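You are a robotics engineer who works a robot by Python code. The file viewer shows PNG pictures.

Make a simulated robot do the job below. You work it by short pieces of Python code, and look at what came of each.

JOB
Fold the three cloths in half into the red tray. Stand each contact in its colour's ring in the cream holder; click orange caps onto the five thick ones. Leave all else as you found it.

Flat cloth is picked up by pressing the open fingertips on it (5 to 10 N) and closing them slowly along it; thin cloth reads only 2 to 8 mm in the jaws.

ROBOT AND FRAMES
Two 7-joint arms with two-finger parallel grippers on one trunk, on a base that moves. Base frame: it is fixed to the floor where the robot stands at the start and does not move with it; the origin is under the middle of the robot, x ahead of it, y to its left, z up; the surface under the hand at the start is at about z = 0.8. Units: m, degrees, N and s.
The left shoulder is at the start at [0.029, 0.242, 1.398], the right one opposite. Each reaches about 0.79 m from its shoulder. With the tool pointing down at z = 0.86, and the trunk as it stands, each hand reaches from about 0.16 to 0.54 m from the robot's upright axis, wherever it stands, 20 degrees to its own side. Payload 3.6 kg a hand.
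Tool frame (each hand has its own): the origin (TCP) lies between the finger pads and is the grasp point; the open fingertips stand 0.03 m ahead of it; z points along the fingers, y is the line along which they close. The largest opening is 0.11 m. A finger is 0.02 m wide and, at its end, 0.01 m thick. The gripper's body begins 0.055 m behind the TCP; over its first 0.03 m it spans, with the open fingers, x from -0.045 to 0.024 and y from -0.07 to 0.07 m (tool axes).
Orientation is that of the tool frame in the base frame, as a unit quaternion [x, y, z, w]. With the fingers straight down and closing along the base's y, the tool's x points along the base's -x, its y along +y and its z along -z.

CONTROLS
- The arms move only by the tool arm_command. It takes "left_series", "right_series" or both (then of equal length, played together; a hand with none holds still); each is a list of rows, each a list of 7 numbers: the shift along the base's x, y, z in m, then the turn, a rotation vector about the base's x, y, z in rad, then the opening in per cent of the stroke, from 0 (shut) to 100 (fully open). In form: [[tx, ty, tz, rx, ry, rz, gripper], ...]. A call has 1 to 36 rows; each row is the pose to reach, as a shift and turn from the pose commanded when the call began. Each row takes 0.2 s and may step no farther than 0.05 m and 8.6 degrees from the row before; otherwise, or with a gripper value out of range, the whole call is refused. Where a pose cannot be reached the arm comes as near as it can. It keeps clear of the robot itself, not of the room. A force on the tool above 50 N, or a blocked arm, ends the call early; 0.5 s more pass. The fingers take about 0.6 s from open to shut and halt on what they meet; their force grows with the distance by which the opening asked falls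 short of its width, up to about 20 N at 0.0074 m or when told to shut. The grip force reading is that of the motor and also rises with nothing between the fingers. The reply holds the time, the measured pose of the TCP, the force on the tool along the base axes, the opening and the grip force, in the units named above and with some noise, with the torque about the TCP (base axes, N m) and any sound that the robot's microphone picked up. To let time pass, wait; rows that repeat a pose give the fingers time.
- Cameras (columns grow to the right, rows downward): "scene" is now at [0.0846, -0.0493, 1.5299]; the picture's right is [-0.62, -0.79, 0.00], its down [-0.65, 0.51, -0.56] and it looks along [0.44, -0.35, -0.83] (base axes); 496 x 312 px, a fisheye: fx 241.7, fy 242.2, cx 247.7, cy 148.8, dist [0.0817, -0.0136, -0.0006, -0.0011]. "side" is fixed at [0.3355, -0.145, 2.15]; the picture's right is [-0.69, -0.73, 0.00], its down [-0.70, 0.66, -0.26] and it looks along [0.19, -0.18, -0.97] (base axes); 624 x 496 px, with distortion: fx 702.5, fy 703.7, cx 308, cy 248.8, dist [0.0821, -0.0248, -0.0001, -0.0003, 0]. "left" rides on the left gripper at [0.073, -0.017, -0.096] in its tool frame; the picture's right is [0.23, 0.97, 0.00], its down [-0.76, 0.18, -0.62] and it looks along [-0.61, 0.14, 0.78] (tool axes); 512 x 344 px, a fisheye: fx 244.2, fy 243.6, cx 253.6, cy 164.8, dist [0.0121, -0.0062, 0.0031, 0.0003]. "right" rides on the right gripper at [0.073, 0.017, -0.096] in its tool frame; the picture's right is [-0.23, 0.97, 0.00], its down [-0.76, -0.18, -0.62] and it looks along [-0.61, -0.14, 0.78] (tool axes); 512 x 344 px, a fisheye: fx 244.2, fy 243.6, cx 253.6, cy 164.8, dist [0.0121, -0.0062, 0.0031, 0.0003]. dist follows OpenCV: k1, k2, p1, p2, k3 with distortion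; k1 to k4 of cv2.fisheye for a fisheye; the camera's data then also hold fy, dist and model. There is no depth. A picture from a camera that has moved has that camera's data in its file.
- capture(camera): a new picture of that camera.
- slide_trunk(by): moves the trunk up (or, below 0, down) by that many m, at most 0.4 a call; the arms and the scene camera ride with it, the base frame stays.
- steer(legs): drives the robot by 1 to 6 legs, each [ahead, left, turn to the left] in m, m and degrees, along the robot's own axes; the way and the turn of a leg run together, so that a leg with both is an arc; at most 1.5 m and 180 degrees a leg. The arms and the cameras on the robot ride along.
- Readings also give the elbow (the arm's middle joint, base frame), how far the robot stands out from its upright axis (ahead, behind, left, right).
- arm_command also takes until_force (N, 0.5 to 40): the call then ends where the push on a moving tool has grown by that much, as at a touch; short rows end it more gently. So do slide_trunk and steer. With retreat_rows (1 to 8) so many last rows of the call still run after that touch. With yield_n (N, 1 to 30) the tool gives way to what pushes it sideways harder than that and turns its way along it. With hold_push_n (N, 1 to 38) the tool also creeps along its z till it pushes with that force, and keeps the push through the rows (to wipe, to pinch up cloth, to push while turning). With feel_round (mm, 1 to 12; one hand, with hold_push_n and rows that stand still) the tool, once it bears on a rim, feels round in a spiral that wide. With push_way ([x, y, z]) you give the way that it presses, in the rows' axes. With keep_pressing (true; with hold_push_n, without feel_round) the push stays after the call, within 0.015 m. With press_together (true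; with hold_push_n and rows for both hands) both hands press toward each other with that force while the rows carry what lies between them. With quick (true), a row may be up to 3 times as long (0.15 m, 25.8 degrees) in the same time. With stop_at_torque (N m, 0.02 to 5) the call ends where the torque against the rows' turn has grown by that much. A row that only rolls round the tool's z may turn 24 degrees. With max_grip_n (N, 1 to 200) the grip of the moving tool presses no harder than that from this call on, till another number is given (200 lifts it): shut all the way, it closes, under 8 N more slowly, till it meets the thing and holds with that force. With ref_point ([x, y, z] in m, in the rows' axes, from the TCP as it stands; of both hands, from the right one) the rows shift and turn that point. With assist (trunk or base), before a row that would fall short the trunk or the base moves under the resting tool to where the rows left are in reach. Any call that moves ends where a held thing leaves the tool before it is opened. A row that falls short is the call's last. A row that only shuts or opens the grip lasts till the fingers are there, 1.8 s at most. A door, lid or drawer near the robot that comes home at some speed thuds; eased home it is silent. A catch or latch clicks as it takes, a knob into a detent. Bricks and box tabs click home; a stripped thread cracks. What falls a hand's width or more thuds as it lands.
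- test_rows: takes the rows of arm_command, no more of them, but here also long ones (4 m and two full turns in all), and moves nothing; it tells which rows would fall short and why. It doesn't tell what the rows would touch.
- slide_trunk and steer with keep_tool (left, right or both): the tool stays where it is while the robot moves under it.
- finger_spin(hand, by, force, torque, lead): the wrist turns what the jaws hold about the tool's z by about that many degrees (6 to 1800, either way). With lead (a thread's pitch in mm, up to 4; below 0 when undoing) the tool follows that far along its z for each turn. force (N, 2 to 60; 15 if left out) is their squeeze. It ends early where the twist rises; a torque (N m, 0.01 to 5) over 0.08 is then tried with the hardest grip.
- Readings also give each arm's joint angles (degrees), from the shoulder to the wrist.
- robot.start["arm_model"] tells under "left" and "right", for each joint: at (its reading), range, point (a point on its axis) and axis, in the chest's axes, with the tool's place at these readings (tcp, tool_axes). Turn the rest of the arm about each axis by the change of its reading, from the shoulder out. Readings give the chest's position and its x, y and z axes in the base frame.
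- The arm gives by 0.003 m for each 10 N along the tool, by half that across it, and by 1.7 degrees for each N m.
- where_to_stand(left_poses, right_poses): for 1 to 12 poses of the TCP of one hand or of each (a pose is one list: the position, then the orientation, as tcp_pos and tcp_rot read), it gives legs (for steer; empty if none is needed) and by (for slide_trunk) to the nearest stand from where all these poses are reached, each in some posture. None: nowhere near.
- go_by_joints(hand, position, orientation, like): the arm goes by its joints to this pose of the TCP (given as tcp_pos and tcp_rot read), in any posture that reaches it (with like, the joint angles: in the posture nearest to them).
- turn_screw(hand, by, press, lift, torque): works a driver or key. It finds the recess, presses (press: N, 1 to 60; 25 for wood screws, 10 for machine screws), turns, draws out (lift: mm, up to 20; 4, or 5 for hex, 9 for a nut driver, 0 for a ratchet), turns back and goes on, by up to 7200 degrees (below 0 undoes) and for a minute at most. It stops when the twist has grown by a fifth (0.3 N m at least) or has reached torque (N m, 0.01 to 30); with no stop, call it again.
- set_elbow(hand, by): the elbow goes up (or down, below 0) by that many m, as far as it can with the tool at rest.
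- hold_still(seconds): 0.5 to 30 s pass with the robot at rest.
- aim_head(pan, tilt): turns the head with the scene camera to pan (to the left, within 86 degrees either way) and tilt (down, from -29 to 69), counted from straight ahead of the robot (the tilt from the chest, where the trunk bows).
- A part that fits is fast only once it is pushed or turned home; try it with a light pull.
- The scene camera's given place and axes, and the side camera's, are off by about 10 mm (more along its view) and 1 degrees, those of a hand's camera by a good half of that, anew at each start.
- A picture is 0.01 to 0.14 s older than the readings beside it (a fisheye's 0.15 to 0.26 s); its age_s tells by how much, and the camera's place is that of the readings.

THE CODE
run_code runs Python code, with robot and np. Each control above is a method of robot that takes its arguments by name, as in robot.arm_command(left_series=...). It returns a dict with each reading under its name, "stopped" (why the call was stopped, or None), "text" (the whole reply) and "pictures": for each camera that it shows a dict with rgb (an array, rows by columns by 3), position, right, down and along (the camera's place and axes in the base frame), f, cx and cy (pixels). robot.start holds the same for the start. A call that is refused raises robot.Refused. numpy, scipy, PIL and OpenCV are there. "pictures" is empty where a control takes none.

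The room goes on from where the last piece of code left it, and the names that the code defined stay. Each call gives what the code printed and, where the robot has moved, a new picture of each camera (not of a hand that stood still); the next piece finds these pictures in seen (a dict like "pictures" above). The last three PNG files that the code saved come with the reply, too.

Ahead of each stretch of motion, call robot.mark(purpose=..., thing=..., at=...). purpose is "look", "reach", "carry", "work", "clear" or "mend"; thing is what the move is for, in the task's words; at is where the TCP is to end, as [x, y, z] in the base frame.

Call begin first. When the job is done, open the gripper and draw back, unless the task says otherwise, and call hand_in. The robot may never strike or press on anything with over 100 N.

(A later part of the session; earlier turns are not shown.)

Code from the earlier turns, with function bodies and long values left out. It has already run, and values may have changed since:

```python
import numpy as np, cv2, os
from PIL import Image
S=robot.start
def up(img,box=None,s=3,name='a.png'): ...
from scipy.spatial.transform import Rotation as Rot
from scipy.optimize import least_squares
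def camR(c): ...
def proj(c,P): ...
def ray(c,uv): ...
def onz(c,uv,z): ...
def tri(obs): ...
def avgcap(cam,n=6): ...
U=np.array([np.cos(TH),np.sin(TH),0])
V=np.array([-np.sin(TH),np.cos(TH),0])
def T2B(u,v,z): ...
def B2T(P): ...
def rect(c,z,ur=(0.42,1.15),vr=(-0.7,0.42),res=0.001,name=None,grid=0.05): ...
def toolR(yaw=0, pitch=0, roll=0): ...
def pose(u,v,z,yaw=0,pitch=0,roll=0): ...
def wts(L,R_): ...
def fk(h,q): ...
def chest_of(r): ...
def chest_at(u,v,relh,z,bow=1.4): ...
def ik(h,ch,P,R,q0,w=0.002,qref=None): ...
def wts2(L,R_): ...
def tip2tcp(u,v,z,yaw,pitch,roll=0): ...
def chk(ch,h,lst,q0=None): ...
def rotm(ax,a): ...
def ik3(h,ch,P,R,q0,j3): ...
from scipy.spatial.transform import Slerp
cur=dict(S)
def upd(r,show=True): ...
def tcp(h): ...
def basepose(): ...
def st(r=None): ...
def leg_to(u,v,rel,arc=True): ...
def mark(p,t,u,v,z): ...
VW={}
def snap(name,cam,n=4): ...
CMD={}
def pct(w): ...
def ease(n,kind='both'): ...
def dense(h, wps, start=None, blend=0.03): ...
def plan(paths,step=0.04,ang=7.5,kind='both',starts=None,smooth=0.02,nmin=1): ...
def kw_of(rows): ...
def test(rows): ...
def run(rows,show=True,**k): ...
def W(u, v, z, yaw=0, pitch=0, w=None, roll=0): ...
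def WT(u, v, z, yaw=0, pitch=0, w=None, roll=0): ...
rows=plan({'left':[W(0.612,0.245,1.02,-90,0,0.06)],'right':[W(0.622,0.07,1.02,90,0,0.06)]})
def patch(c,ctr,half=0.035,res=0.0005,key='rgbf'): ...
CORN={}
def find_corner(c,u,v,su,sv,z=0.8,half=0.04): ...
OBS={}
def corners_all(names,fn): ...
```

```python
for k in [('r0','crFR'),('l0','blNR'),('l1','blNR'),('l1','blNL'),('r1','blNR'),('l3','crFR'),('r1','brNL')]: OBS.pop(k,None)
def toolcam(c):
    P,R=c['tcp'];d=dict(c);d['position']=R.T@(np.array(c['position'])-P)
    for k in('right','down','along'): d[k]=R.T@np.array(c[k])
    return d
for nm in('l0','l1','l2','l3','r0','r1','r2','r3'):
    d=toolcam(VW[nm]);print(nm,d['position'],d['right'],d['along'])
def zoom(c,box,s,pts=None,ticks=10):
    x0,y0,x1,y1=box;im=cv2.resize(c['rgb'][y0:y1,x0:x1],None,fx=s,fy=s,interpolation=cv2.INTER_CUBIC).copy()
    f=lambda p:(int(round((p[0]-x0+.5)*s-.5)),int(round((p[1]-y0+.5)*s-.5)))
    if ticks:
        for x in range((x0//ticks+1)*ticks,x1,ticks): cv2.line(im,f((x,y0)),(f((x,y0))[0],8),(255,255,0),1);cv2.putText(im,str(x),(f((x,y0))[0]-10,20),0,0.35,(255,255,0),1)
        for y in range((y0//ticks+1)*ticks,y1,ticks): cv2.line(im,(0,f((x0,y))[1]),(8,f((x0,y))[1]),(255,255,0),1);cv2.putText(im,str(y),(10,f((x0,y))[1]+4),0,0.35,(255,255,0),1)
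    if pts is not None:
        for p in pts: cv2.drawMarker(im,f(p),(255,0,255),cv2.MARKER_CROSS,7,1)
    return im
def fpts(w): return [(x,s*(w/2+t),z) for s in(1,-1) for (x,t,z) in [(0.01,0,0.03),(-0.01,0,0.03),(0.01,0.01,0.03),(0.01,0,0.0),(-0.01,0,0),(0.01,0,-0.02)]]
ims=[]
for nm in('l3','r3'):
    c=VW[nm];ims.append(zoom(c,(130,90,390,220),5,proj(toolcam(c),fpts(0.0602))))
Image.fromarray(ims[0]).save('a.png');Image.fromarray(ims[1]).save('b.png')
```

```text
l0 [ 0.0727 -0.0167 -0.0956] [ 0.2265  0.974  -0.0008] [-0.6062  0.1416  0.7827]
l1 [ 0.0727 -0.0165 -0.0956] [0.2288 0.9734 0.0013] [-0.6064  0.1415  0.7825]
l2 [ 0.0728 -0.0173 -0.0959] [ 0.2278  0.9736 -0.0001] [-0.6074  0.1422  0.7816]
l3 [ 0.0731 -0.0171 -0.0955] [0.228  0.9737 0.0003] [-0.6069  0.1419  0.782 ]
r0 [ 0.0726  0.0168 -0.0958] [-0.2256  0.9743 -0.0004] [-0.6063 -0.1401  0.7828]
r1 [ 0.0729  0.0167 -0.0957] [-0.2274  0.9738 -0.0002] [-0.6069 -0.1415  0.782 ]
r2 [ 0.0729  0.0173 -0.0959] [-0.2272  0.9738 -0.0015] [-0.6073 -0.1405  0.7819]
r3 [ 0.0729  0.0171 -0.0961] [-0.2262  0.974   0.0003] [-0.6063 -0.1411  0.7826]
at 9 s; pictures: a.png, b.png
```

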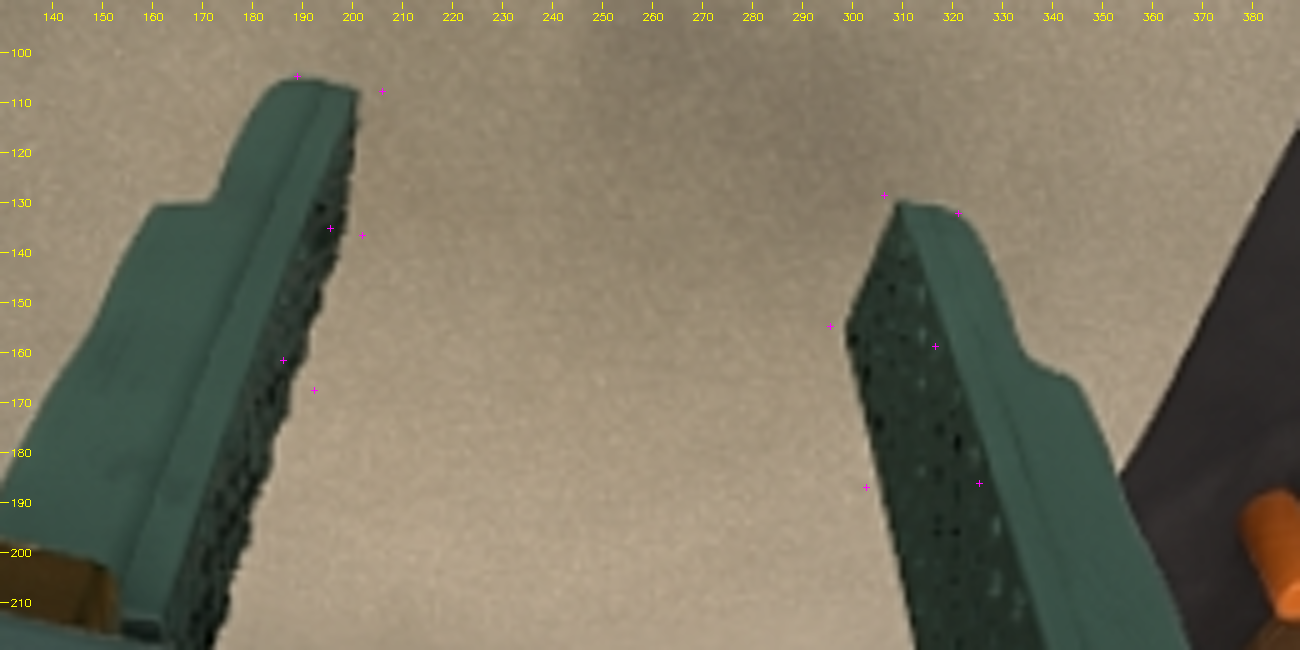

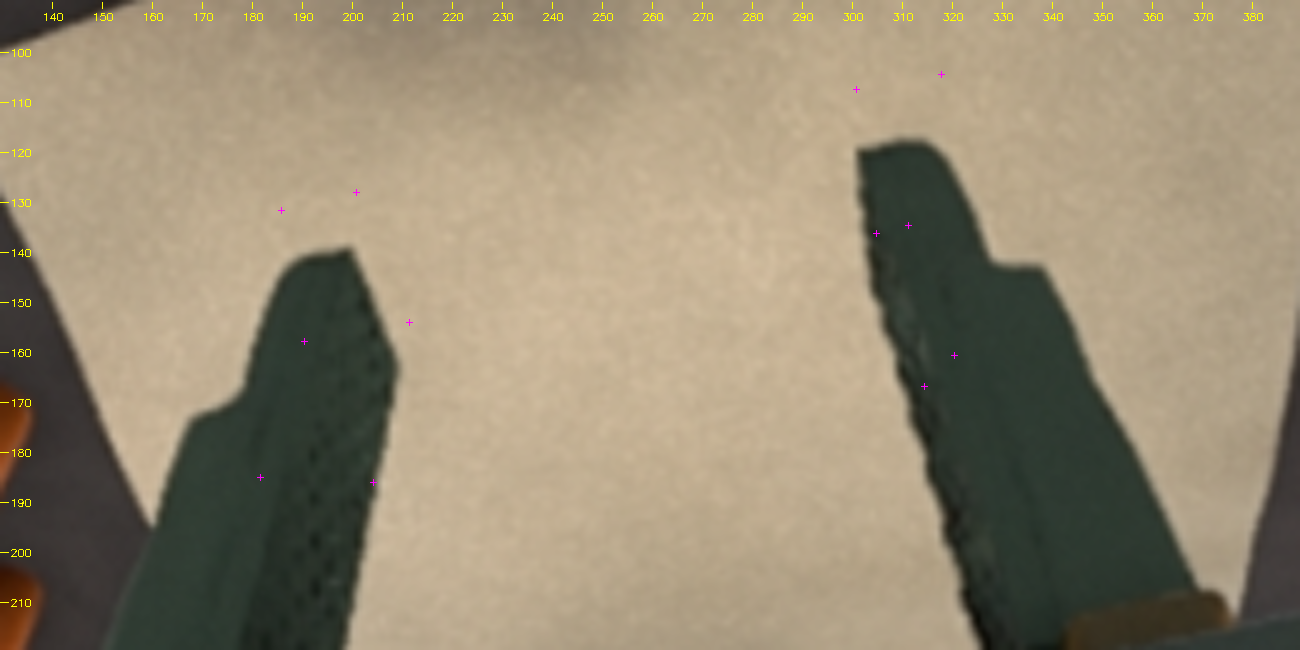

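```python
a=np.hstack([zoom(VW['l1'],(115,85,195,175),7),zoom(VW['l1'],(315,125,395,215),7)])
b=np.hstack([zoom(VW['r1'],(125,135,205,225),7),zoom(VW['r1'],(325,100,405,190),7)])
Image.fromarray(a).save('a.png');Image.fromarray(b).save('b.png')
def screw(c,p,r=13):
    g=c['rgbf'];x,y=int(p[0]),int(p[1]);s=g[y-r:y+r+1,x-r:x+r+1];s=cv2.resize(s,None,fx=6,fy=6,interpolation=cv2.INTER_CUBIC)
    gr=s[...,1]-s[...,0];bg=np.median(np.r_[gr[0],gr[-1],gr[:,0],gr[:,-1]]);lum=s[...,1]
    m=((gr<bg*0.5)).astype(np.uint8);nl,lab=cv2.connectedComponents(m);l=lab[lab.shape[0]//2,lab.shape[1]//2]
    cs,_=cv2.findContours((lab==l).astype(np.uint8),cv2.RETR_EXTERNAL,cv2.CHAIN_APPROX_NONE);e=cv2.fitEllipse(cv2.convexHull(cs[0]))
    return np.array([x-r+(e[0][0]+.5)/6-.5,y-r+(e[0][1]+.5)/6-.5]),np.array(e[1])/6
SCR={}
for nm,ps in(('l3',[(80,230),(162,251),(367,270),(419,268)]),('r3',[(107,268),(157,269),(333,251),(405,234)])):
    SCR[VW[nm]['cam']]=[]
    for p in ps:
        s=screw(VW[nm],p);print(nm,s);SCR[VW[nm]['cam']].append(s[0])
```

```text
l3 (array([ 79.4183, 230.2611]), array([15.9806, 18.8195]))
l3 (array([162.343 , 251.4748]), array([18.9522, 21.1706]))
l3 (array([367.1368, 270.6607]), array([12.3729, 16.7152]))
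l3 (array([418.4547, 268.1279]), array([ 8.7552, 13.8829]))
r3 (array([106.3533, 268.0244]), array([ 9.5578, 12.8077]))
r3 (array([156.0885, 268.7202]), array([12.359 , 15.7646]))
r3 (array([332.1869, 251.3776]), array([15.718 , 17.7802]))
r3 (array([403.8117, 234.2872]), array([14.6124, 16.2635]))
at 9 s; pictures: a.png, b.png
```

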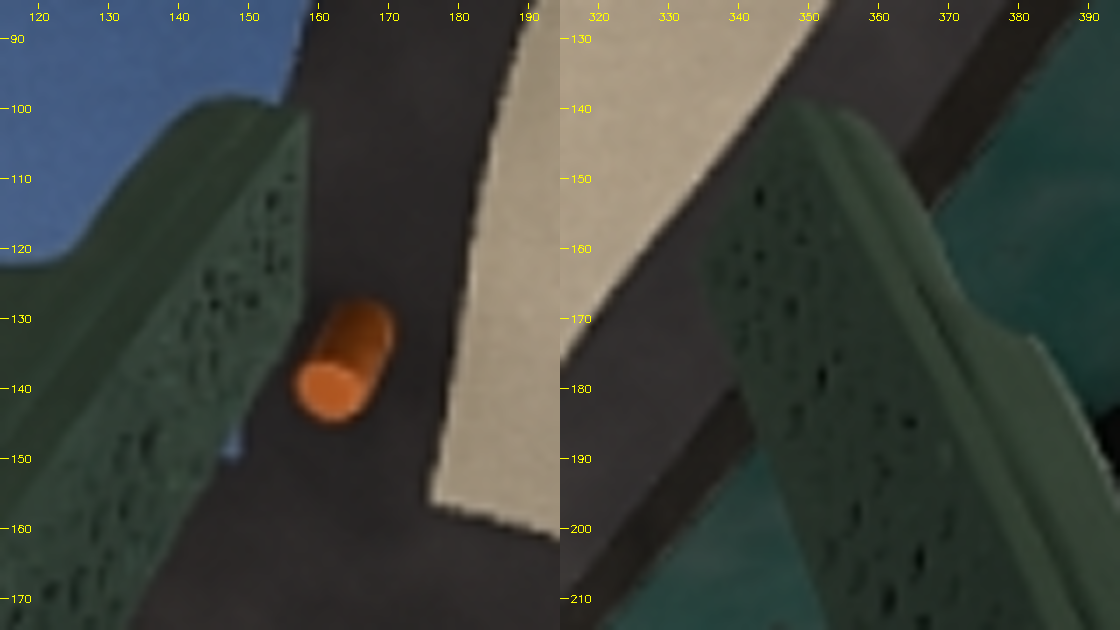

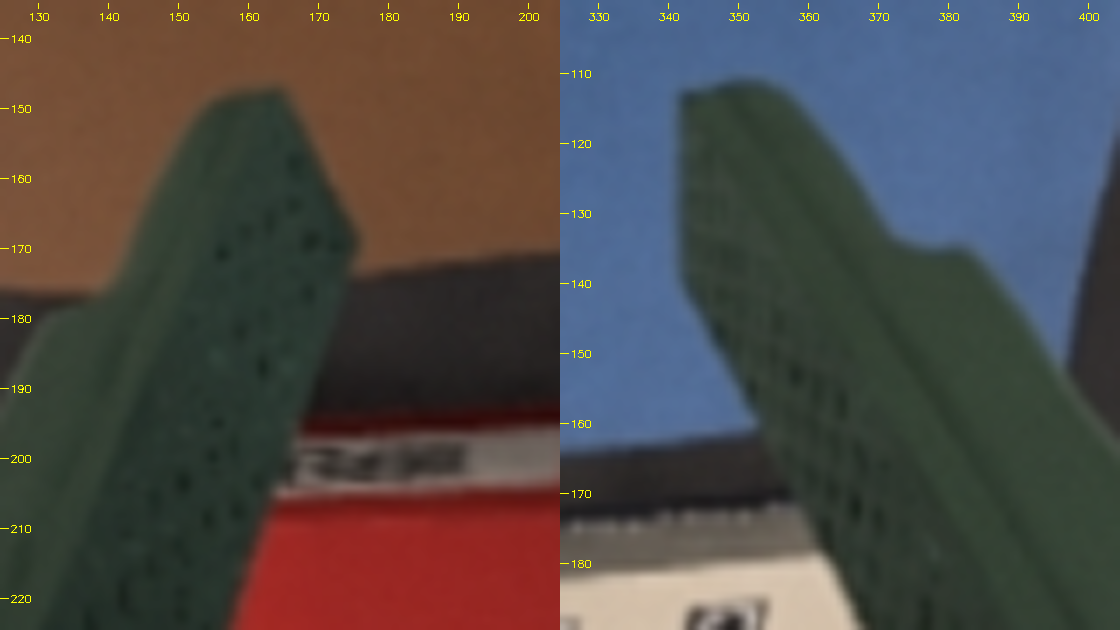

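```python
FT={'left':[(0.0602,-1,1,(201.3,107.7)),(0.0602,1,1,(308.8,129.5)),(0.0602,1,-1,(298.4,154.5)),(0.1101,-1,1,(158.4,100.3)),(0.1101,-1,-1,(157.7,129)),(0.1101,1,1,(347,138.8)),(0.1101,1,-1,(334.3,163))],
'right':[(0.0602,-1,1,(199.7,139)),(0.0602,-1,-1,(209.3,162.5)),(0.0602,1,1,(300.9,119.2)),(0.1101,-1,1,(164.8,146.8)),(0.1101,-1,-1,(175.8,169.3)),(0.1101,1,1,(341.5,112.7)),(0.1101,1,-1,(341.7,139))]}
VW['l0']['q']=S['left_joint angles'];VW['r0']['q']=S['right_joint angles']
NOM={}
for h,s in(('left',1),('right',-1)):
    d=dict(VW['l1' if s>0 else 'r1']);d={k:d[k] for k in('f','fy','cx','cy','dist','model')}
    ds=[toolcam(VW[n]) for n in VW if VW[n]['cam']==h]
    for k in('position','right','down','along'): d[k]=np.mean([x[k] for x in ds],0)
    NOM[h]=d
def corr(c,m,dw=None):
    R=camR(c);d={k:c[k] for k in c if k not in('position','right','down','along')}
    p=np.array(c['position'])+R@m[:3];R=R@Rot.from_rotvec(m[3:]).as_matrix()
    if dw is not None:
        t,rv,o=dw;Q=Rot.from_rotvec(rv).as_matrix();p=o+Q@(p-o)+t;R=Q@R
    d['position']=p;d['right'],d['down'],d['along']=R.T;return d
def jac(h,q,Rtool):
    # world 6x7 jacobian at the TCP
    p0,R0,_=fk(h,q);J=np.zeros((6,7));Rw=Rtool@R0.T
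    for i in range(7):
        qq=np.array(q,float);qq[i]+=0.01;p,R,_=fk(h,qq)
        J[:3,i]=Rw@(p-p0)/np.radians(.01);J[3:,i]=Rw@Rot.from_matrix(R@R0.T).as_rotvec()/np.radians(.01)
    return J
class Par:
    def __init__(s): s.i={};s.x=[];s.sig=[]
    def add(s,k,v,sig):
        v=np.atleast_1d(np.array(v,float));s.i[k]=slice(len(s.x),len(s.x)+len(v));s.x+=list(v);s.sig+=list(np.broadcast_to(sig,v.shape))
PTS0={k:(u,v,'table') for k,(u,v,_,_) in CORN.items()}
ZP={'table':0.8}
def bundle(verbose=True):
    p=Par();dg=np.radians(1)
    for h in('left','right'):
        p.add('m'+h,np.zeros(6),[.004,.004,.007,.6*dg,.6*dg,.6*dg]);p.add('j'+h,np.zeros(7),0.25*dg)
    for c in('side','scene'): p.add('m'+c,np.zeros(6),[.01,.01,.015,dg,dg,dg])
    p.add('fing',[0.01,0,0.03],[.0007,.0004,.0005]);p.add('scr',[0.024,-0.06,0.05,0.028],0.02)
    for k,z in ZP.items(): p.add('z'+k,[z],0.02)
    for k,v in PTS0.items(): p.add('p'+k,v[:2],0.05)
    views=sorted({k[0] for k in OBS})
    for n in views:
        c=VW[n]
        if c['cam'] in('left','right'):
            if 'J' not in c: c['J']=jac(c['cam'],c['q'],c['tcp'][1])
            p.add('v'+n,np.zeros(6),[.0008]*3+[.1*dg]*3)
        elif c['cam']=='scene': p.add('v'+n,np.zeros(6),[.002]*3+[.15*dg]*3)
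    x0=np.array(p.x);sig=np.array(p.sig)
    byv={n:[(k[1],uv) for k,uv in OBS.items() if k[0]==n] for n in views}
    def camof(x,n):
        c=VW[n];h=c['cam']
        if h=='side': return corr(c,x[p.i['mside']])
        v=x[p.i['v'+n]]
        if h=='scene': return corr(c,x[p.i['mscene']],(v[:3],v[3:],np.array(c['position'])))
        e=c['J']@x[p.i['j'+h]]+v;return corr(c,x[p.i['m'+h]],(e[:3],e[3:],c['tcp'][0]))
    def pt(x,k): a=x[p.i['p'+k]];return T2B(a[0],a[1],x[p.i['z'+PTS0[k][2]]][0])
    def res(x,parts=False):
        out={}
        for n in views:
            out[n]=(proj(camof(x,n),[pt(x,k) for k,_ in byv[n]])-np.array([uv for _,uv in byv[n]]))
        a,g,zt=x[p.i['fing']];sx,sz,y1,y2=x[p.i['scr']]
        for h in('left','right'):
            c=corr(NOM[h],x[p.i['m'+h]])
            out['f'+h]=proj(c,[(sa*a,sy*(w/2+g),zt) for w,sy,sa,_ in FT[h]])-np.array([o[3] for o in FT[h]])
            out['s'+h]=proj(c,[(sx,y,sz) for y in(-y1,-y2,y2,y1)])-np.array(SCR[h])
        if parts: return out
        return np.r_[np.concatenate([v.ravel()/0.45 for v in out.values()]),(x-x0)/sig]
    s=least_squares(res,x0,x_scale=sig.clip(max=0.005),loss='soft_l1',f_scale=2.0,max_nfev=30)
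    x=s.x;B={k:x[i] for k,i in p.i.items()}
    for n in views: VW[n]['fit']={k:v for k,v in camof(x,n).items() if k!='fit'}
    if verbose:
        for k,v in res(x,True).items(): print(k,len(v),'rms',np.sqrt((v**2).mean()).round(2),'max',abs(v).max().round(2),end='; ')
        print()
        for k in B:
            if k[0] in 'mj': print(k,(B[k][:3]*1000).round(1) if k[0]=='m' else '',np.degrees(B[k][3:] if k[0]=='m' else B[k]).round(2))
            elif k[0] in 'fsz': print(k,B[k])
        for n in views:
            c=VW[n]
            if 'J' in c: e=c['J']@B['j'+c['cam']]+B['v'+n];print(n,'true-told mm',(B2T(e[:3])*1000).round(1),np.degrees(B2T(e[3:])).round(2))
    return B
B=bundle()
for k in PTS0: print(k,B['p'+k])
```

```text
l0 3 rms 0.18 max 0.38; l1 5 rms 0.15 max 0.24; l2 4 rms 0.26 max 0.44; l3 2 rms 0.21 max 0.28; r0 8 rms 0.22 max 0.47; r1 7 rms 0.18 max 0.45; r2 3 rms 0.23 max 0.39; r3 2 rms 0.08 max 0.13; s1 10 rms 0.17 max 0.48; s2 9 rms 0.11 max 0.21; sc1 8 rms 0.19 max 0.49; sc2 7 rms 0.25 max 0.57; sc3 5 rms 0.21 max 0.32; sc4 7 rms 2.31 max 8.6; fleft 7 rms 0.34 max 0.76; sleft 4 rms 0.05 max 0.09; fright 7 rms 0.18 max 0.32; sright 4 rms 0.15 max 0.33; 
mleft [ 0.3 -2.   6.3] [-0.3  -0.05  0.05]
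jleft  [ 0.07 -0.17  0.12  0.01 -0.06  0.22  0.01]
mright [-2.3 -5.1 -3.7] [ 0.28  1.15 -0.32]
jright  [-0.04  0.28 -0.21  0.01  0.45  0.33 -0.1 ]
mside [0.8 2.8 4.7] [-0.18 -0.15 -0.44]
mscene [ 2.1 -1.6  3.3] [ 0.09  0.31 -0.35]
fing [0.0095 0.0008 0.0299]
scr [ 0.0232 -0.0642  0.0455  0.025 ]
ztable [0.7999]
l0 true-told mm [ 0.8 -1.7  1.4] [-0.3  -0.18  0.08]
l1 true-told mm [ 0.3 -2.   1.5] [-0.34 -0.1   0.07]
l2 true-told mm [ 1.4 -2.1  1.3] [-0.33 -0.22  0.25]
l3 true-told mm [ 2.  -1.8  0.8] [-0.31 -0.27 -0.04]
r0 true-told mm [-1.5  0.9 -0. ] [0.17 0.45 0.32]
r1 true-told mm [-1.6  1.3 -0.3] [0.31 0.4  0.33]
r2 true-told mm [-2.9 -1.3 -1.5] [-0.05  0.65  0.03]
r3 true-told mm [-1.7 -1.7 -1.5] [-0.07  0.57  0.14]
crFL [0.7372 0.2876]
crFR [0.7348 0.0377]
crNL [0.4838 0.2922]
crNR [0.4819 0.0423]
blFL [ 0.7396 -0.0122]
blFR [ 0.7372 -0.2622]
blNL [ 0.4868 -0.0077]
blNR [ 0.4841 -0.2572]
brFL [ 0.743 -0.317]
brFR [ 0.7391 -0.5609]
brNL [ 0.4891 -0.307 ]
brNR [ 0.4868 -0.5571]
at 9 s; pictures: none, as the robot has not moved
```

```python
OBS.pop(('sc4','crFL'),None);B=bundle(False)
def F(n):
    c=VW[n]
    if 'fit' in c: return c['fit']
    h=c['cam']
    if h in('side','scene'): return corr(c,B['m'+h])
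    if 'J' not in c: c['J']=jac(h,c['q'],c['tcp'][1])
    e=c['J']@B['j'+h];return corr(c,B['m'+h],(e[:3],e[3:],c['tcp'][0]))
Image.fromarray(zoom(VW['s1'],(290,20,520,200),5)).save('a.png')
Image.fromarray(zoom(VW['sc4'],(300,80,496,312),5)).save('b.png')
Image.fromarray(np.hstack([zoom(VW['l2'],(0,0,170,200),4),zoom(VW['r2'],(342,0,512,200),4)])).save('c.png')
```

```text
at 9 s; pictures: a.png, b.png, c.png
```

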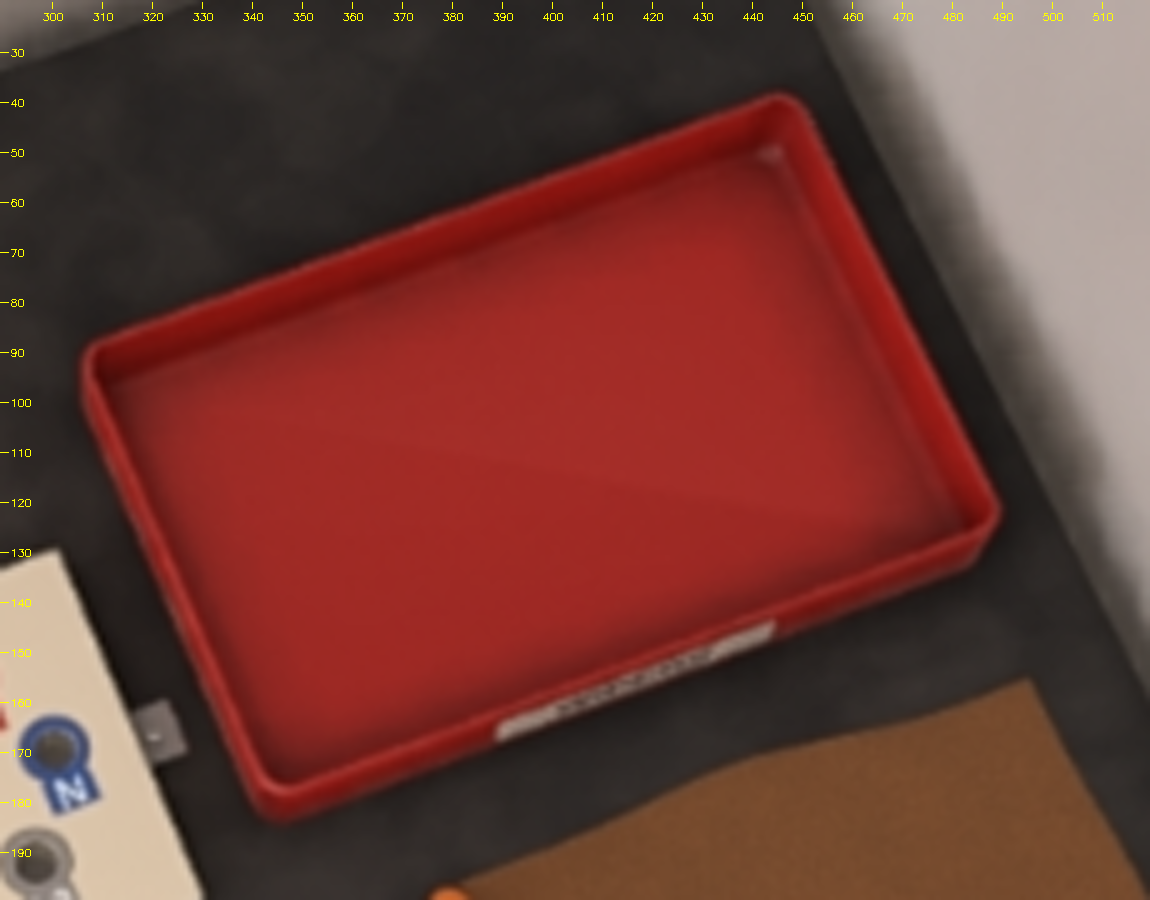

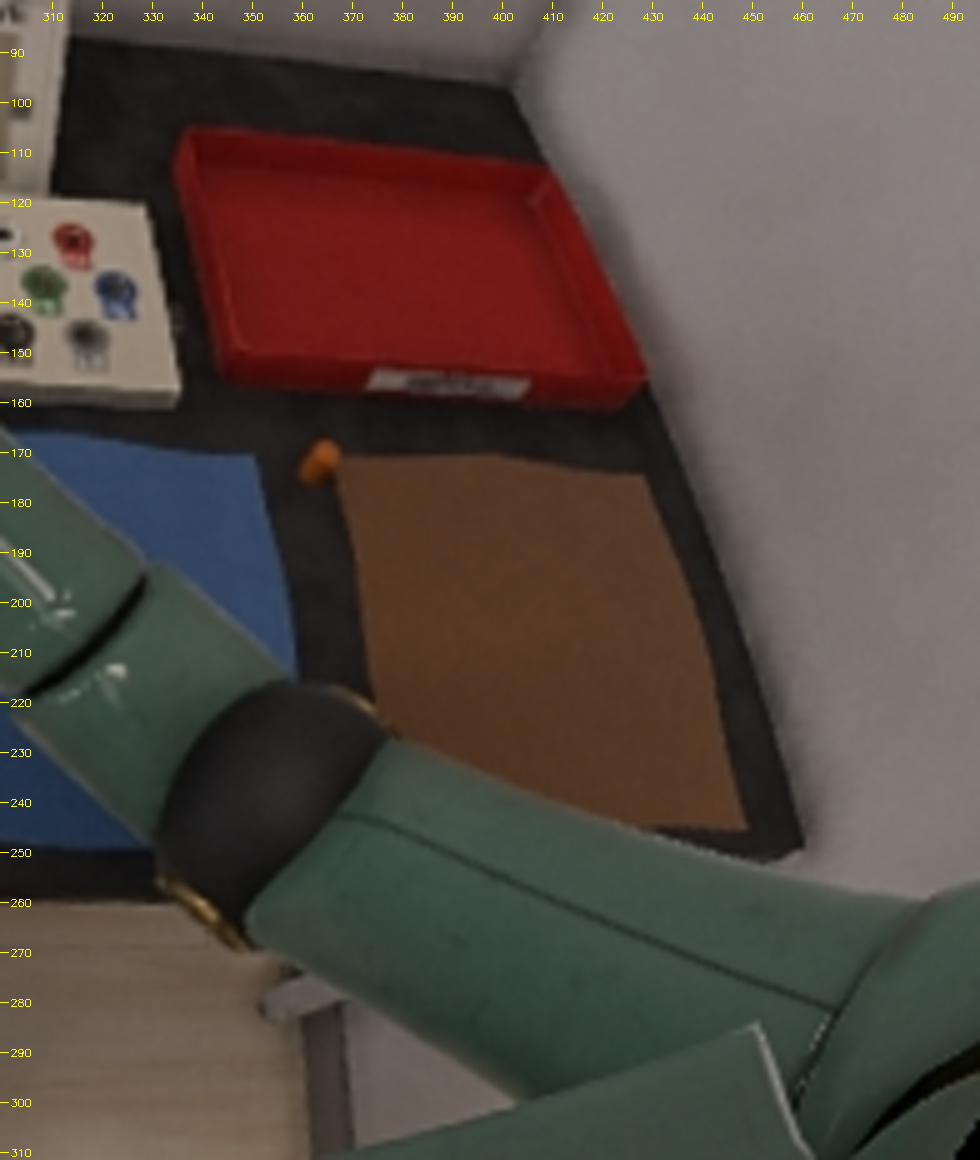

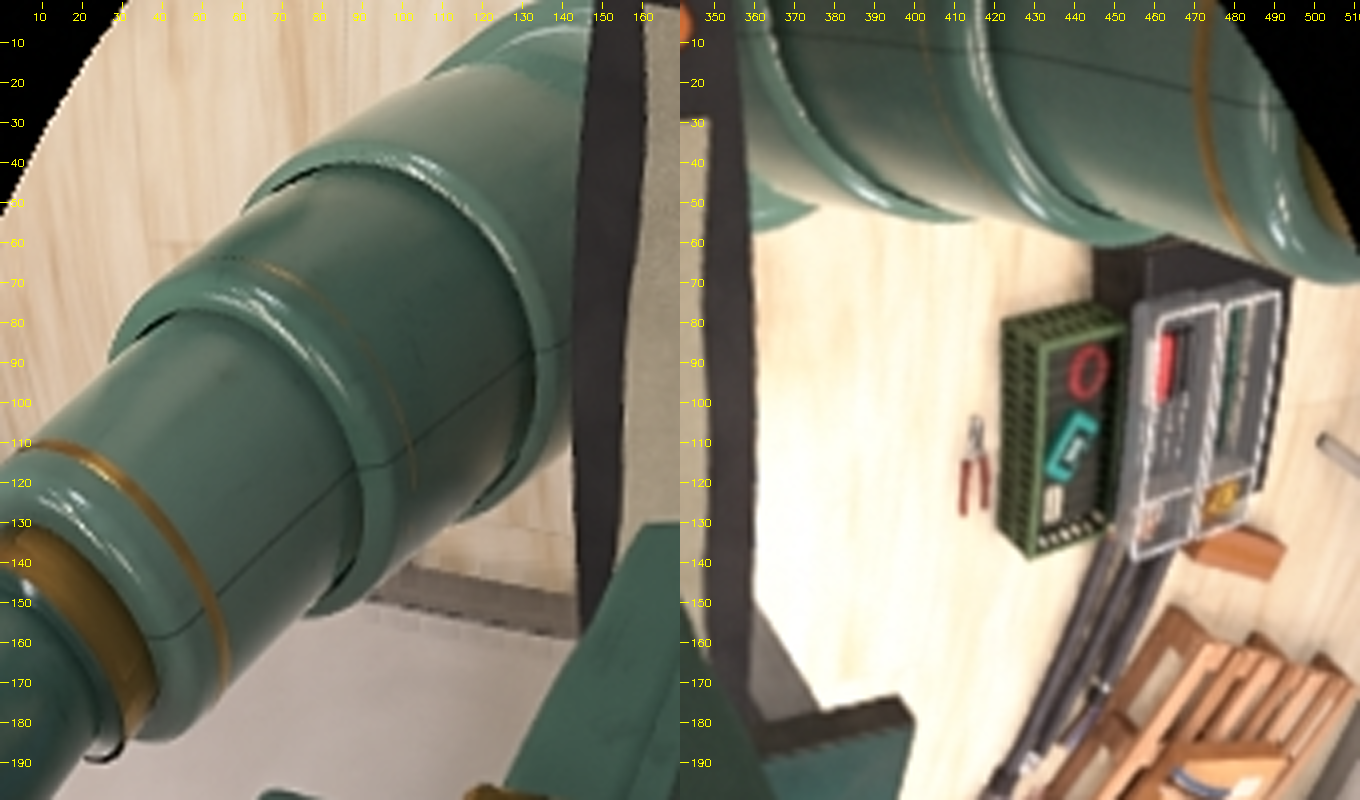

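```python
print('tray rim corners')
for a,b in [((307.5,90),(337,105.5)),((447,39),(409.5,112.5)),((489,122),(428.5,155.5)),((343,177),(345,149))]:
    P,e=tri([(F('s1'),a),(F('sc4'),b)]);print(B2T(P),e)
print('tray base near',B2T(onz(F('s1'),[(345,184),(484,132)],0.8)),'far floor',B2T(onz(F('s1'),[(313,99),(446,50)],0.803)))
print('table corners',B2T(onz(F('s1'),[(113.5,449),(573,266.5),(453,20)],0.8)))
print('skirting floor',B2T(onz(F('sc4'),[(360,290),(362,308)],0.0)),'top',B2T(onz(F('sc4'),[(369,290),(370,305)],0.07)))
print('skirting r0',B2T(onz(F('r0'),[(151,5),(151,20),(149,60)],0.0)),B2T(onz(F('r0'),[(142,5),(141,20),(142,60)],0.07)))
print('skirting l2',B2T(onz(F('l2'),[(103,141),(143,150)],0.0)),B2T(onz(F('l2'),[(93,150),(143,159)],0.07)))
ax=np.array([0.187,0.013])
for n,pp in(('l2',[(108,19),(66,42),(60,52),(27,88),(0,115),(115,130),(80,153),(58,170),(40,184),(140,108),(130,0)]),('r2',[(372,51),(410,55),(455,60),(510,70),(362,57)])):
    c=F(n);o=B2T(c['position'])
    for p in pp:
        d=B2T(ray(c,p)[0]);t=((ax-o[:2])@d[:2])/(d[:2]@d[:2]);X=o+t*d;print(n,p,'r',round(np.linalg.norm(X[:2]-ax),3),(X[:2]-ax).round(3),'z',round(X[2],3))
```

```text
tray rim corners
[ 0.9963 -0.2492  0.8344] [array([-0.6, -0. ]), array([0.3, 0.1])]
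[ 0.9961 -0.5561  0.8412] [array([-0.8, -0.3]), array([0.4, 0.2])]
[ 0.8003 -0.5682  0.8267] [array([0.3, 0.2]), array([-0.2, -0.1])]
[ 0.8001 -0.2479  0.8251] [array([-1.5, -0.2]), array([0.8, 0.4])]
tray base near [[ 0.7914 -0.2532  0.8   ]
 [ 0.7933 -0.5605  0.8   ]] far floor [[ 0.9878 -0.2594  0.803 ]
 [ 0.9908 -0.5613  0.803 ]]
table corners [[ 0.4676  0.3306  0.8   ]
 [ 0.4741 -0.6029  0.8   ]
 [ 1.0514 -0.6042  0.8   ]]
skirting floor [[ 0.4672 -0.6063  0.    ]
 [ 0.3643 -0.6113  0.    ]] top [[ 0.4572 -0.6284  0.07  ]
 [ 0.3751 -0.6274  0.07  ]]
skirting r0 [[ 0.4152 -0.6111  0.    ]
 [ 0.4854 -0.6065  0.    ]
 [ 0.6789 -0.6104  0.    ]] [[ 0.4118 -0.6249  0.07  ]
 [ 0.4782 -0.6259  0.07  ]
 [ 0.6606 -0.6175  0.07  ]]
skirting l2 [[-0.1497 -0.6111  0.    ]
 [ 0.1312 -0.6212  0.    ]] [[-0.1917 -0.6386  0.07  ]
 [ 0.1569 -0.6295  0.07  ]]
l2 (108, 19) r 0.182 [-0.049  0.176] z 0.349
l2 (66, 42) r 0.159 [-0.05   0.151] z 0.57
l2 (60, 52) r 0.141 [-0.049  0.132] z 0.598
l2 (27, 88) r 0.105 [-0.043  0.095] z 0.736
l2 (0, 115) r 0.092 [-0.04   0.083] z 0.83
l2 (115, 130) r 0.136 [ 0.107 -0.084] z 0.591
l2 (80, 153) r 0.102 [ 0.076 -0.068] z 0.725
l2 (58, 170) r 0.086 [ 0.062 -0.06 ] z 0.801
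l2 (40, 184) r 0.073 [ 0.051 -0.052] z 0.857
l2 (140, 108) r 0.153 [ 0.124 -0.09 ] z 0.441
l2 (130, 0) r 0.234 [-0.037  0.231] z 0.217
r2 (372, 51) r 0.183 [0.089 0.159] z 0.443
r2 (410, 55) r 0.145 [0.058 0.133] z 0.598
r2 (455, 60) r 0.111 [0.035 0.105] z 0.734
r2 (510, 70) r 0.08 [0.02  0.078] z 0.861
r2 (362, 57) r 0.214 [0.12  0.177] z 0.436
at 9 s; pictures: none, as the robot has not moved
```

```python
def terr(h,q=None,R=None):
    J=jac(h,cur[h+'_joint angles'] if q is None else q,tcp(h)[1] if R is None else R);e=J@B['j'+h];return B2T(e[:3]),np.degrees(B2T(e[3:]))
print(terr('left'),terr('right'))
def still(hands,gs): return {h:np.array([[0,0,0,0,0,0,g] for g in gs],float) for h in hands}
rows=plan({'left':[W(0.610,0.252,0.835,-90)],'right':[W(0.6117,0.082,0.837,90)]},step=0.02)
if test(rows):
    run(rows)
    mark('work','cream cloth',0.610,0.252,0.83)
    g=pct(0.06)
    r=run(still(('left','right'),[g]*6+list(np.linspace(g,0,11)[1:])+[0,0]),hold_push_n=7)
    print(r['text'])
```

```text
(array([ 0.0012, -0.0021,  0.0012]), array([-0.3141, -0.2146,  0.0566])) (array([-0.0022, -0.001 , -0.0016]), array([-0.0604,  0.5994,  0.1346]))
test 4 rows: every row is in reach
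  * left joints allow a turn about the tool's z of : [150.0, -190.0]
  * right joints allow a turn about the tool's z of : [10.0, -280.0]
t 11.2 base [0.187 0.013 7.4  ] chest [0.219 0.022 1.268] bow 4.9 out [0.51, 0.32, 0.46, 0.3]
  left tcp [0.6101 0.2519 0.8337] z [ 0.003  0.005 -1.   ] x [0.005 1.    0.005] w 0.0602 gf 0.1 F [0.2 0.1 0.3] 
      elbow [0.388 0.431 1.073] q [48.8, 31.8, -68.2, 88.7, 83.1, -101.0, -15.2]
  right tcp [0.613  0.0817 0.8369] z [ 0.002 -0.001 -1.   ] x [ 0.005 -1.     0.001] w 0.0602 gf 0.1 F [-0.2  0.1  0.1] 
      elbow [ 0.412 -0.126  1.001] q [30.2, -9.7, -37.2, 75.1, 143.6, 125.9, 92.1]
  * left_mean force : [-2.92, 0.83, 6.67]
  * right_mean force : [1.5, -0.08, 6.47]
  * left joints allow a turn about the tool's z of : [150.0, -190.0]
  * right joints allow a turn about the tool's z of : [0.0, -280.0]
t 20.1 base [0.187 0.013 7.4  ] chest [0.218 0.022 1.268] bow 4.8 out [0.51, 0.32, 0.46, 0.3]
  left tcp [0.609  0.2516 0.8296] z [-0.003  0.007 -1.   ] x [0.005 1.    0.007] w 0.0077 gf 4.2 F [-4.2 -1.   6.9] 
      elbow [0.388 0.429 1.071] q [48.6, 31.3, -68.3, 87.8, 82.9, -100.7, -15.7]
  right tcp [0.6129 0.0813 0.8315] z [ 0.002  0.006 -1.   ] x [ 0.005 -1.    -0.006] w 0.0074 gf 3.5 F [1.1 0.9 6.9] 
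      elbow [ 0.408 -0.123  1.   ] q [29.5, -10.3, -35.8, 74.2, 143.5, 123.9, 91.9]
time: 20.1
left_tcp_pos: [0.6589, 0.0063, 0.8296]
left_tcp_rot: [0.83, 0.558, 0.002, -0.003]
left_ft_force: [-4.3, 0.6, 6.9]
left_mean force: [-2.92, 0.83, 6.67]
left_wrist_torque: [-0.02, 0.03, 0.01]
left_width: 0.0077
left_finger_force: 4.2
left_joint angles: [48.6, 31.3, -68.3, 87.8, 82.9, -100.7, -15.7]
left_elbow: [0.5199, 0.2529, 1.0709]
right_tcp_pos: [0.599, -0.1532, 0.8315]
right_tcp_rot: [-0.562, 0.827, 0.001, 0.003]
right_ft_force: [1.3, 0.4, 6.9]
right_mean force: [1.5, -0.08, 6.47]
right_wrist_torque: [-0.05, -0.03, 0.0]
right_width: 0.0074
right_finger_force: 3.5
right_joint angles: [29.5, -10.3, -35.8, 74.2, 143.5, 123.9, 91.9]
right_elbow: [0.333, -0.2661, 1.0001]
left joints allow a turn about the tool's z of: [150.0, -190.0]
right joints allow a turn about the tool's z of: [0.0, -280.0]
trunk travel left (down, up): [-0.382, 0.382]
robot x, y, heading: [0.1783, -0.0575, -14.5]
stands out: [0.51, 0.32, 0.46, 0.3]
chest position: [0.2107, -0.0611, 1.268]
chest axes: [[0.9659, -0.2451, -0.0839], [0.246, 0.9693, 0.0], [0.0813, -0.0206, 0.9965]]
head pan, tilt: [-3.1, 52.1]
at 20 s; pictures: scene, right, left, side
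```

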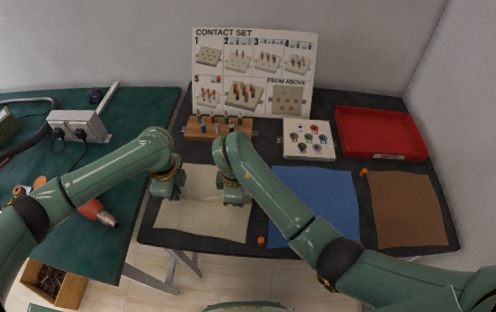

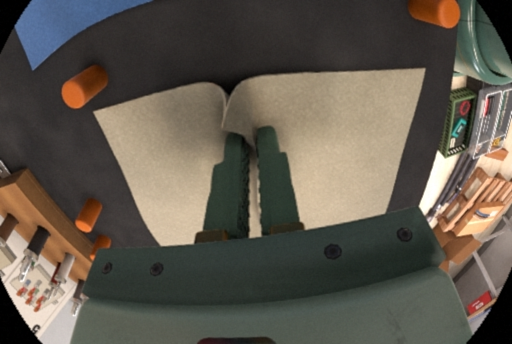

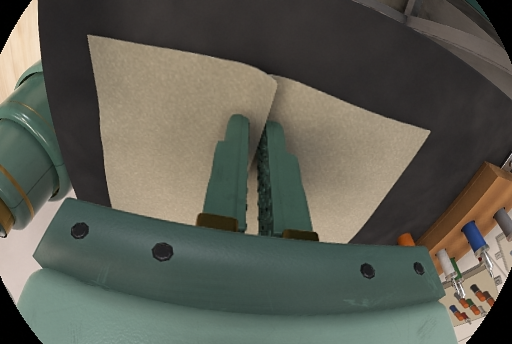

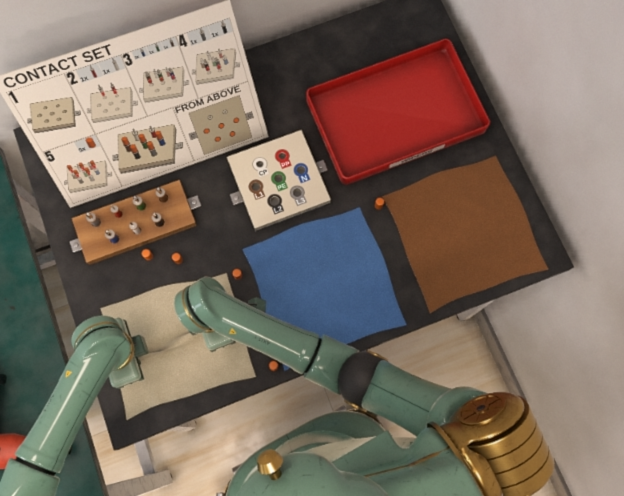

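```python
snap('l4','left',2);snap('r4','right',2)
print(cur['left_width'])
print(B2T(onz(F('l4'),[(87,34),(430,130)],0.8)),B2T(onz(F('r4'),[(94,112),(425,68)],0.8)))
ch=chest_of(cur)
chk(ch,'right',[(0.63,0.081,0.87,90,5),(0.66,0.081,0.96,90,15),(0.68,0.081,0.97,90,20)],cur['right_joint angles'])
chk(ch,'left',[(0.63,0.251,0.87,-90,5),(0.66,0.251,0.96,-90,15),(0.68,0.251,0.97,-90,20)],cur['left_joint angles'])
mark('work','cream cloth',0.64,0.252,0.99)
rows=plan({'left':[WT(0.61,0.252,0.86,-90,0),WT(0.64,0.252,0.96,-90,15)],'right':[WT(0.6125,0.0815,0.862,90,0),WT(0.6425,0.0815,0.962,90,15)]},step=0.018,ang=4)
if test(rows): run(rows)
```

```text
0.0077
[[0.5086 0.2942 0.8   ]
 [0.726  0.2819 0.8   ]] [[0.7034 0.0338 0.8   ]
 [0.4961 0.0473 0.8   ]]
right (0.63, 0.081, 0.87, 90, 5) [ 36.  -6. -42.  84. 141. 138.  90.] 0.0 0.0 elbow [ 0.438 -0.139  1.013] d 0.485
right (0.66, 0.081, 0.96, 90, 15) [ 47.  -2. -49.  93. 138. 150.  89.] 0.0 0.0 elbow [ 0.487 -0.154  1.049] d 0.456
right (0.68, 0.081, 0.97, 90, 20) [ 47.  -2. -48.  93. 136. 145.  90.] 0.0 0.0 elbow [ 0.487 -0.151  1.05 ] d 0.456
left (0.63, 0.251, 0.87, -90, 5) [  54.   35.  -67.   97.   88. -107.   -9.] 0.0 0.0 elbow [0.397 0.446 1.098] d 0.443
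left (0.66, 0.251, 0.96, -90, 15) [  62.   37.  -64.  106.   90. -111.   -3.] 0.0 0.0 elbow [0.408 0.462 1.132] d 0.409
left (0.68, 0.251, 0.97, -90, 20) [  61.   37.  -63.  106.   85. -108.   -5.] 0.0 0.0 elbow [0.409 0.46  1.131] d 0.41
test 11 rows: every row is in reach
  * left joints allow a turn about the tool's z of : [170.0, -170.0]
  * right joints allow a turn about the tool's z of : [90.0, -280.0]
t 22.7 base [0.187 0.013 7.4  ] chest [0.22  0.022 1.268] bow 4.9 out [0.51, 0.32, 0.49, 0.31]
  left tcp [0.633  0.2528 0.9872] z [ 0.258  0.    -0.966] x [-0.002  1.    -0.   ] w 0.0022 gf 19.9 F [-0.2 -0.3 -0.4] 
      elbow [0.399 0.472 1.133] q [60.6, 40.0, -65.1, 110.8, 90.2, -111.3, 0.5]
  right tcp [0.6347 0.0812 0.9869] z [ 0.255 -0.006 -0.967] x [-0.006 -1.     0.004] w 0.0022 gf 19.5 F [-0.2  0.3 -0.1] 
      elbow [ 0.484 -0.157  1.044] q [45.8, -1.3, -50.5, 96.6, 133.7, 154.8, 87.4]
at 23 s; pictures: scene, right, left, side
```

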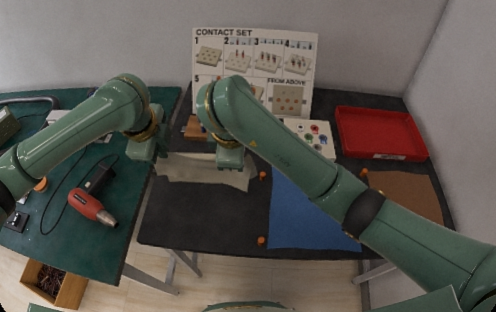

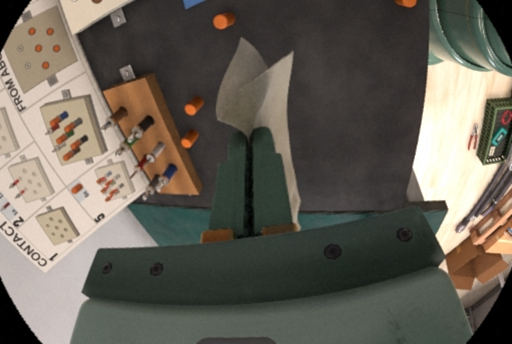

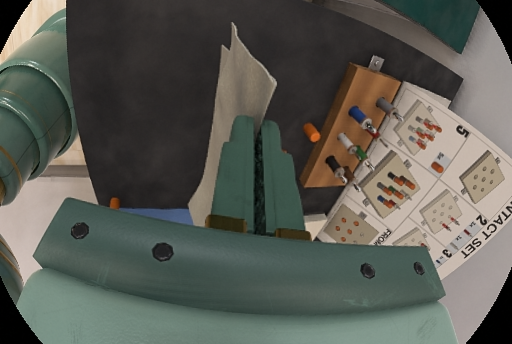

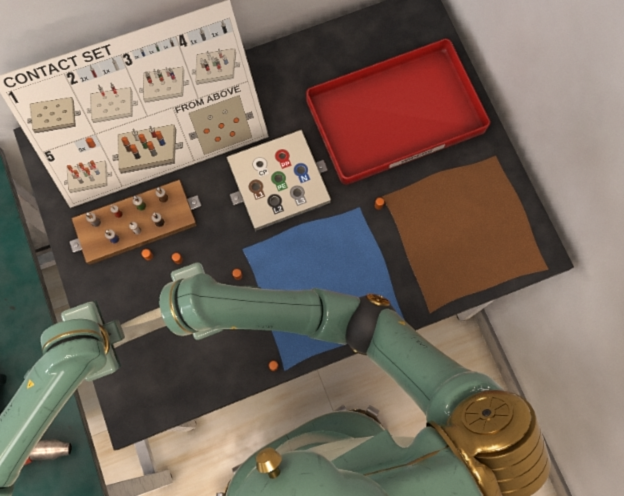

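```python
mark('carry','cream cloth',0.86,-0.323,0.84)
lg=leg_to(0.328,-0.2,-12);print(lg)
r=upd(robot.steer(legs=[lg]))
```

```text
[0.1503185509351419, -0.20840333136872372, -19.4]
t 25.2 base [  0.327  -0.197 -12.2  ] chest [ 0.357 -0.198  1.268] bow 4.8 out [0.51, 0.32, 0.5, 0.31]
  left tcp [ 0.8242 -0.1197  0.9864] z [ 0.251 -0.09  -0.964] x [ 0.332  0.943 -0.001] w 0.0022 gf 20.4 F [-0.4  0.6 -0.1] 
      elbow [0.677 0.166 1.132] q [60.3, 40.2, -65.0, 111.1, 89.4, -110.8, 0.4]
  right tcp [ 0.7683 -0.2817  0.9878] z [ 0.239 -0.092 -0.967] x [-0.339 -0.941  0.006] w 0.0022 gf 19.7 F [ 0.1  0.2 -0.3] 
      elbow [ 0.546 -0.456  1.044] q [46.0, -1.3, -50.6, 96.5, 133.8, 154.9, 87.4]
at 25 s; pictures: scene, right, left, side
```

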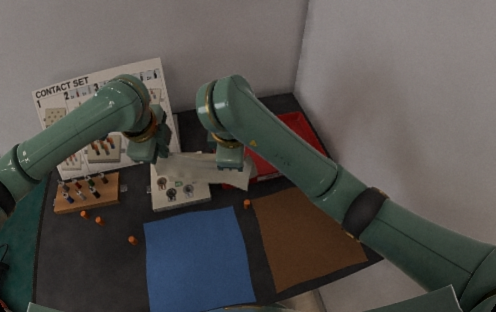

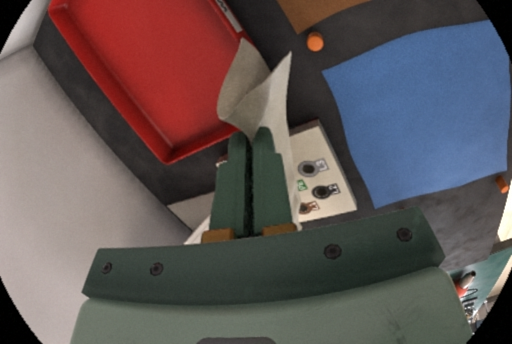

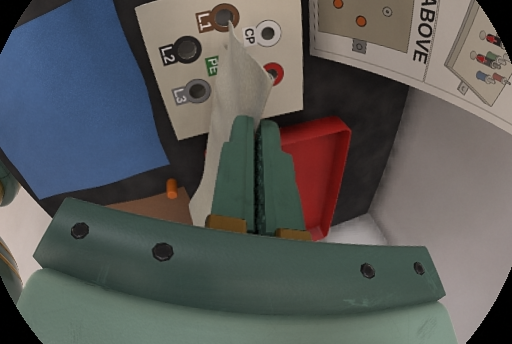

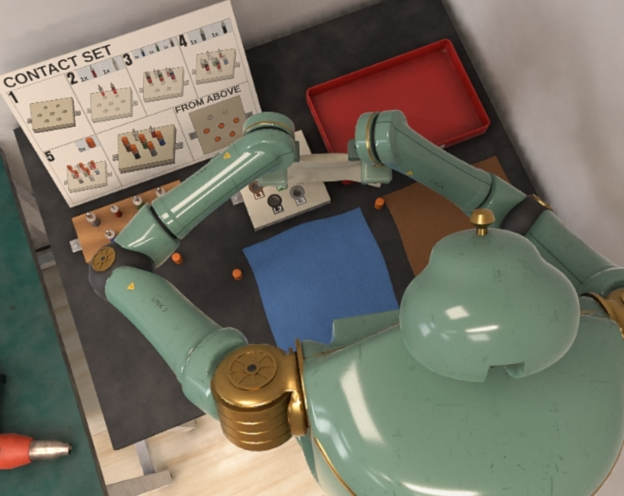

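```python
snap('l5','left');snap('r5','right');snap('sc5','scene');snap('s5','side')
Image.fromarray(np.hstack([zoom(VW['l5'],(170,10,310,240),4),zoom(VW['r5'],(190,10,330,240),4)])).save('a.png')
Image.fromarray(np.vstack([zoom(VW['sc5'],(130,130,270,205),8),zoom(VW['s5'],(270,135,410,205),8)])).save('b.png')
```

```text
at 26 s; pictures: a.png, b.png
```

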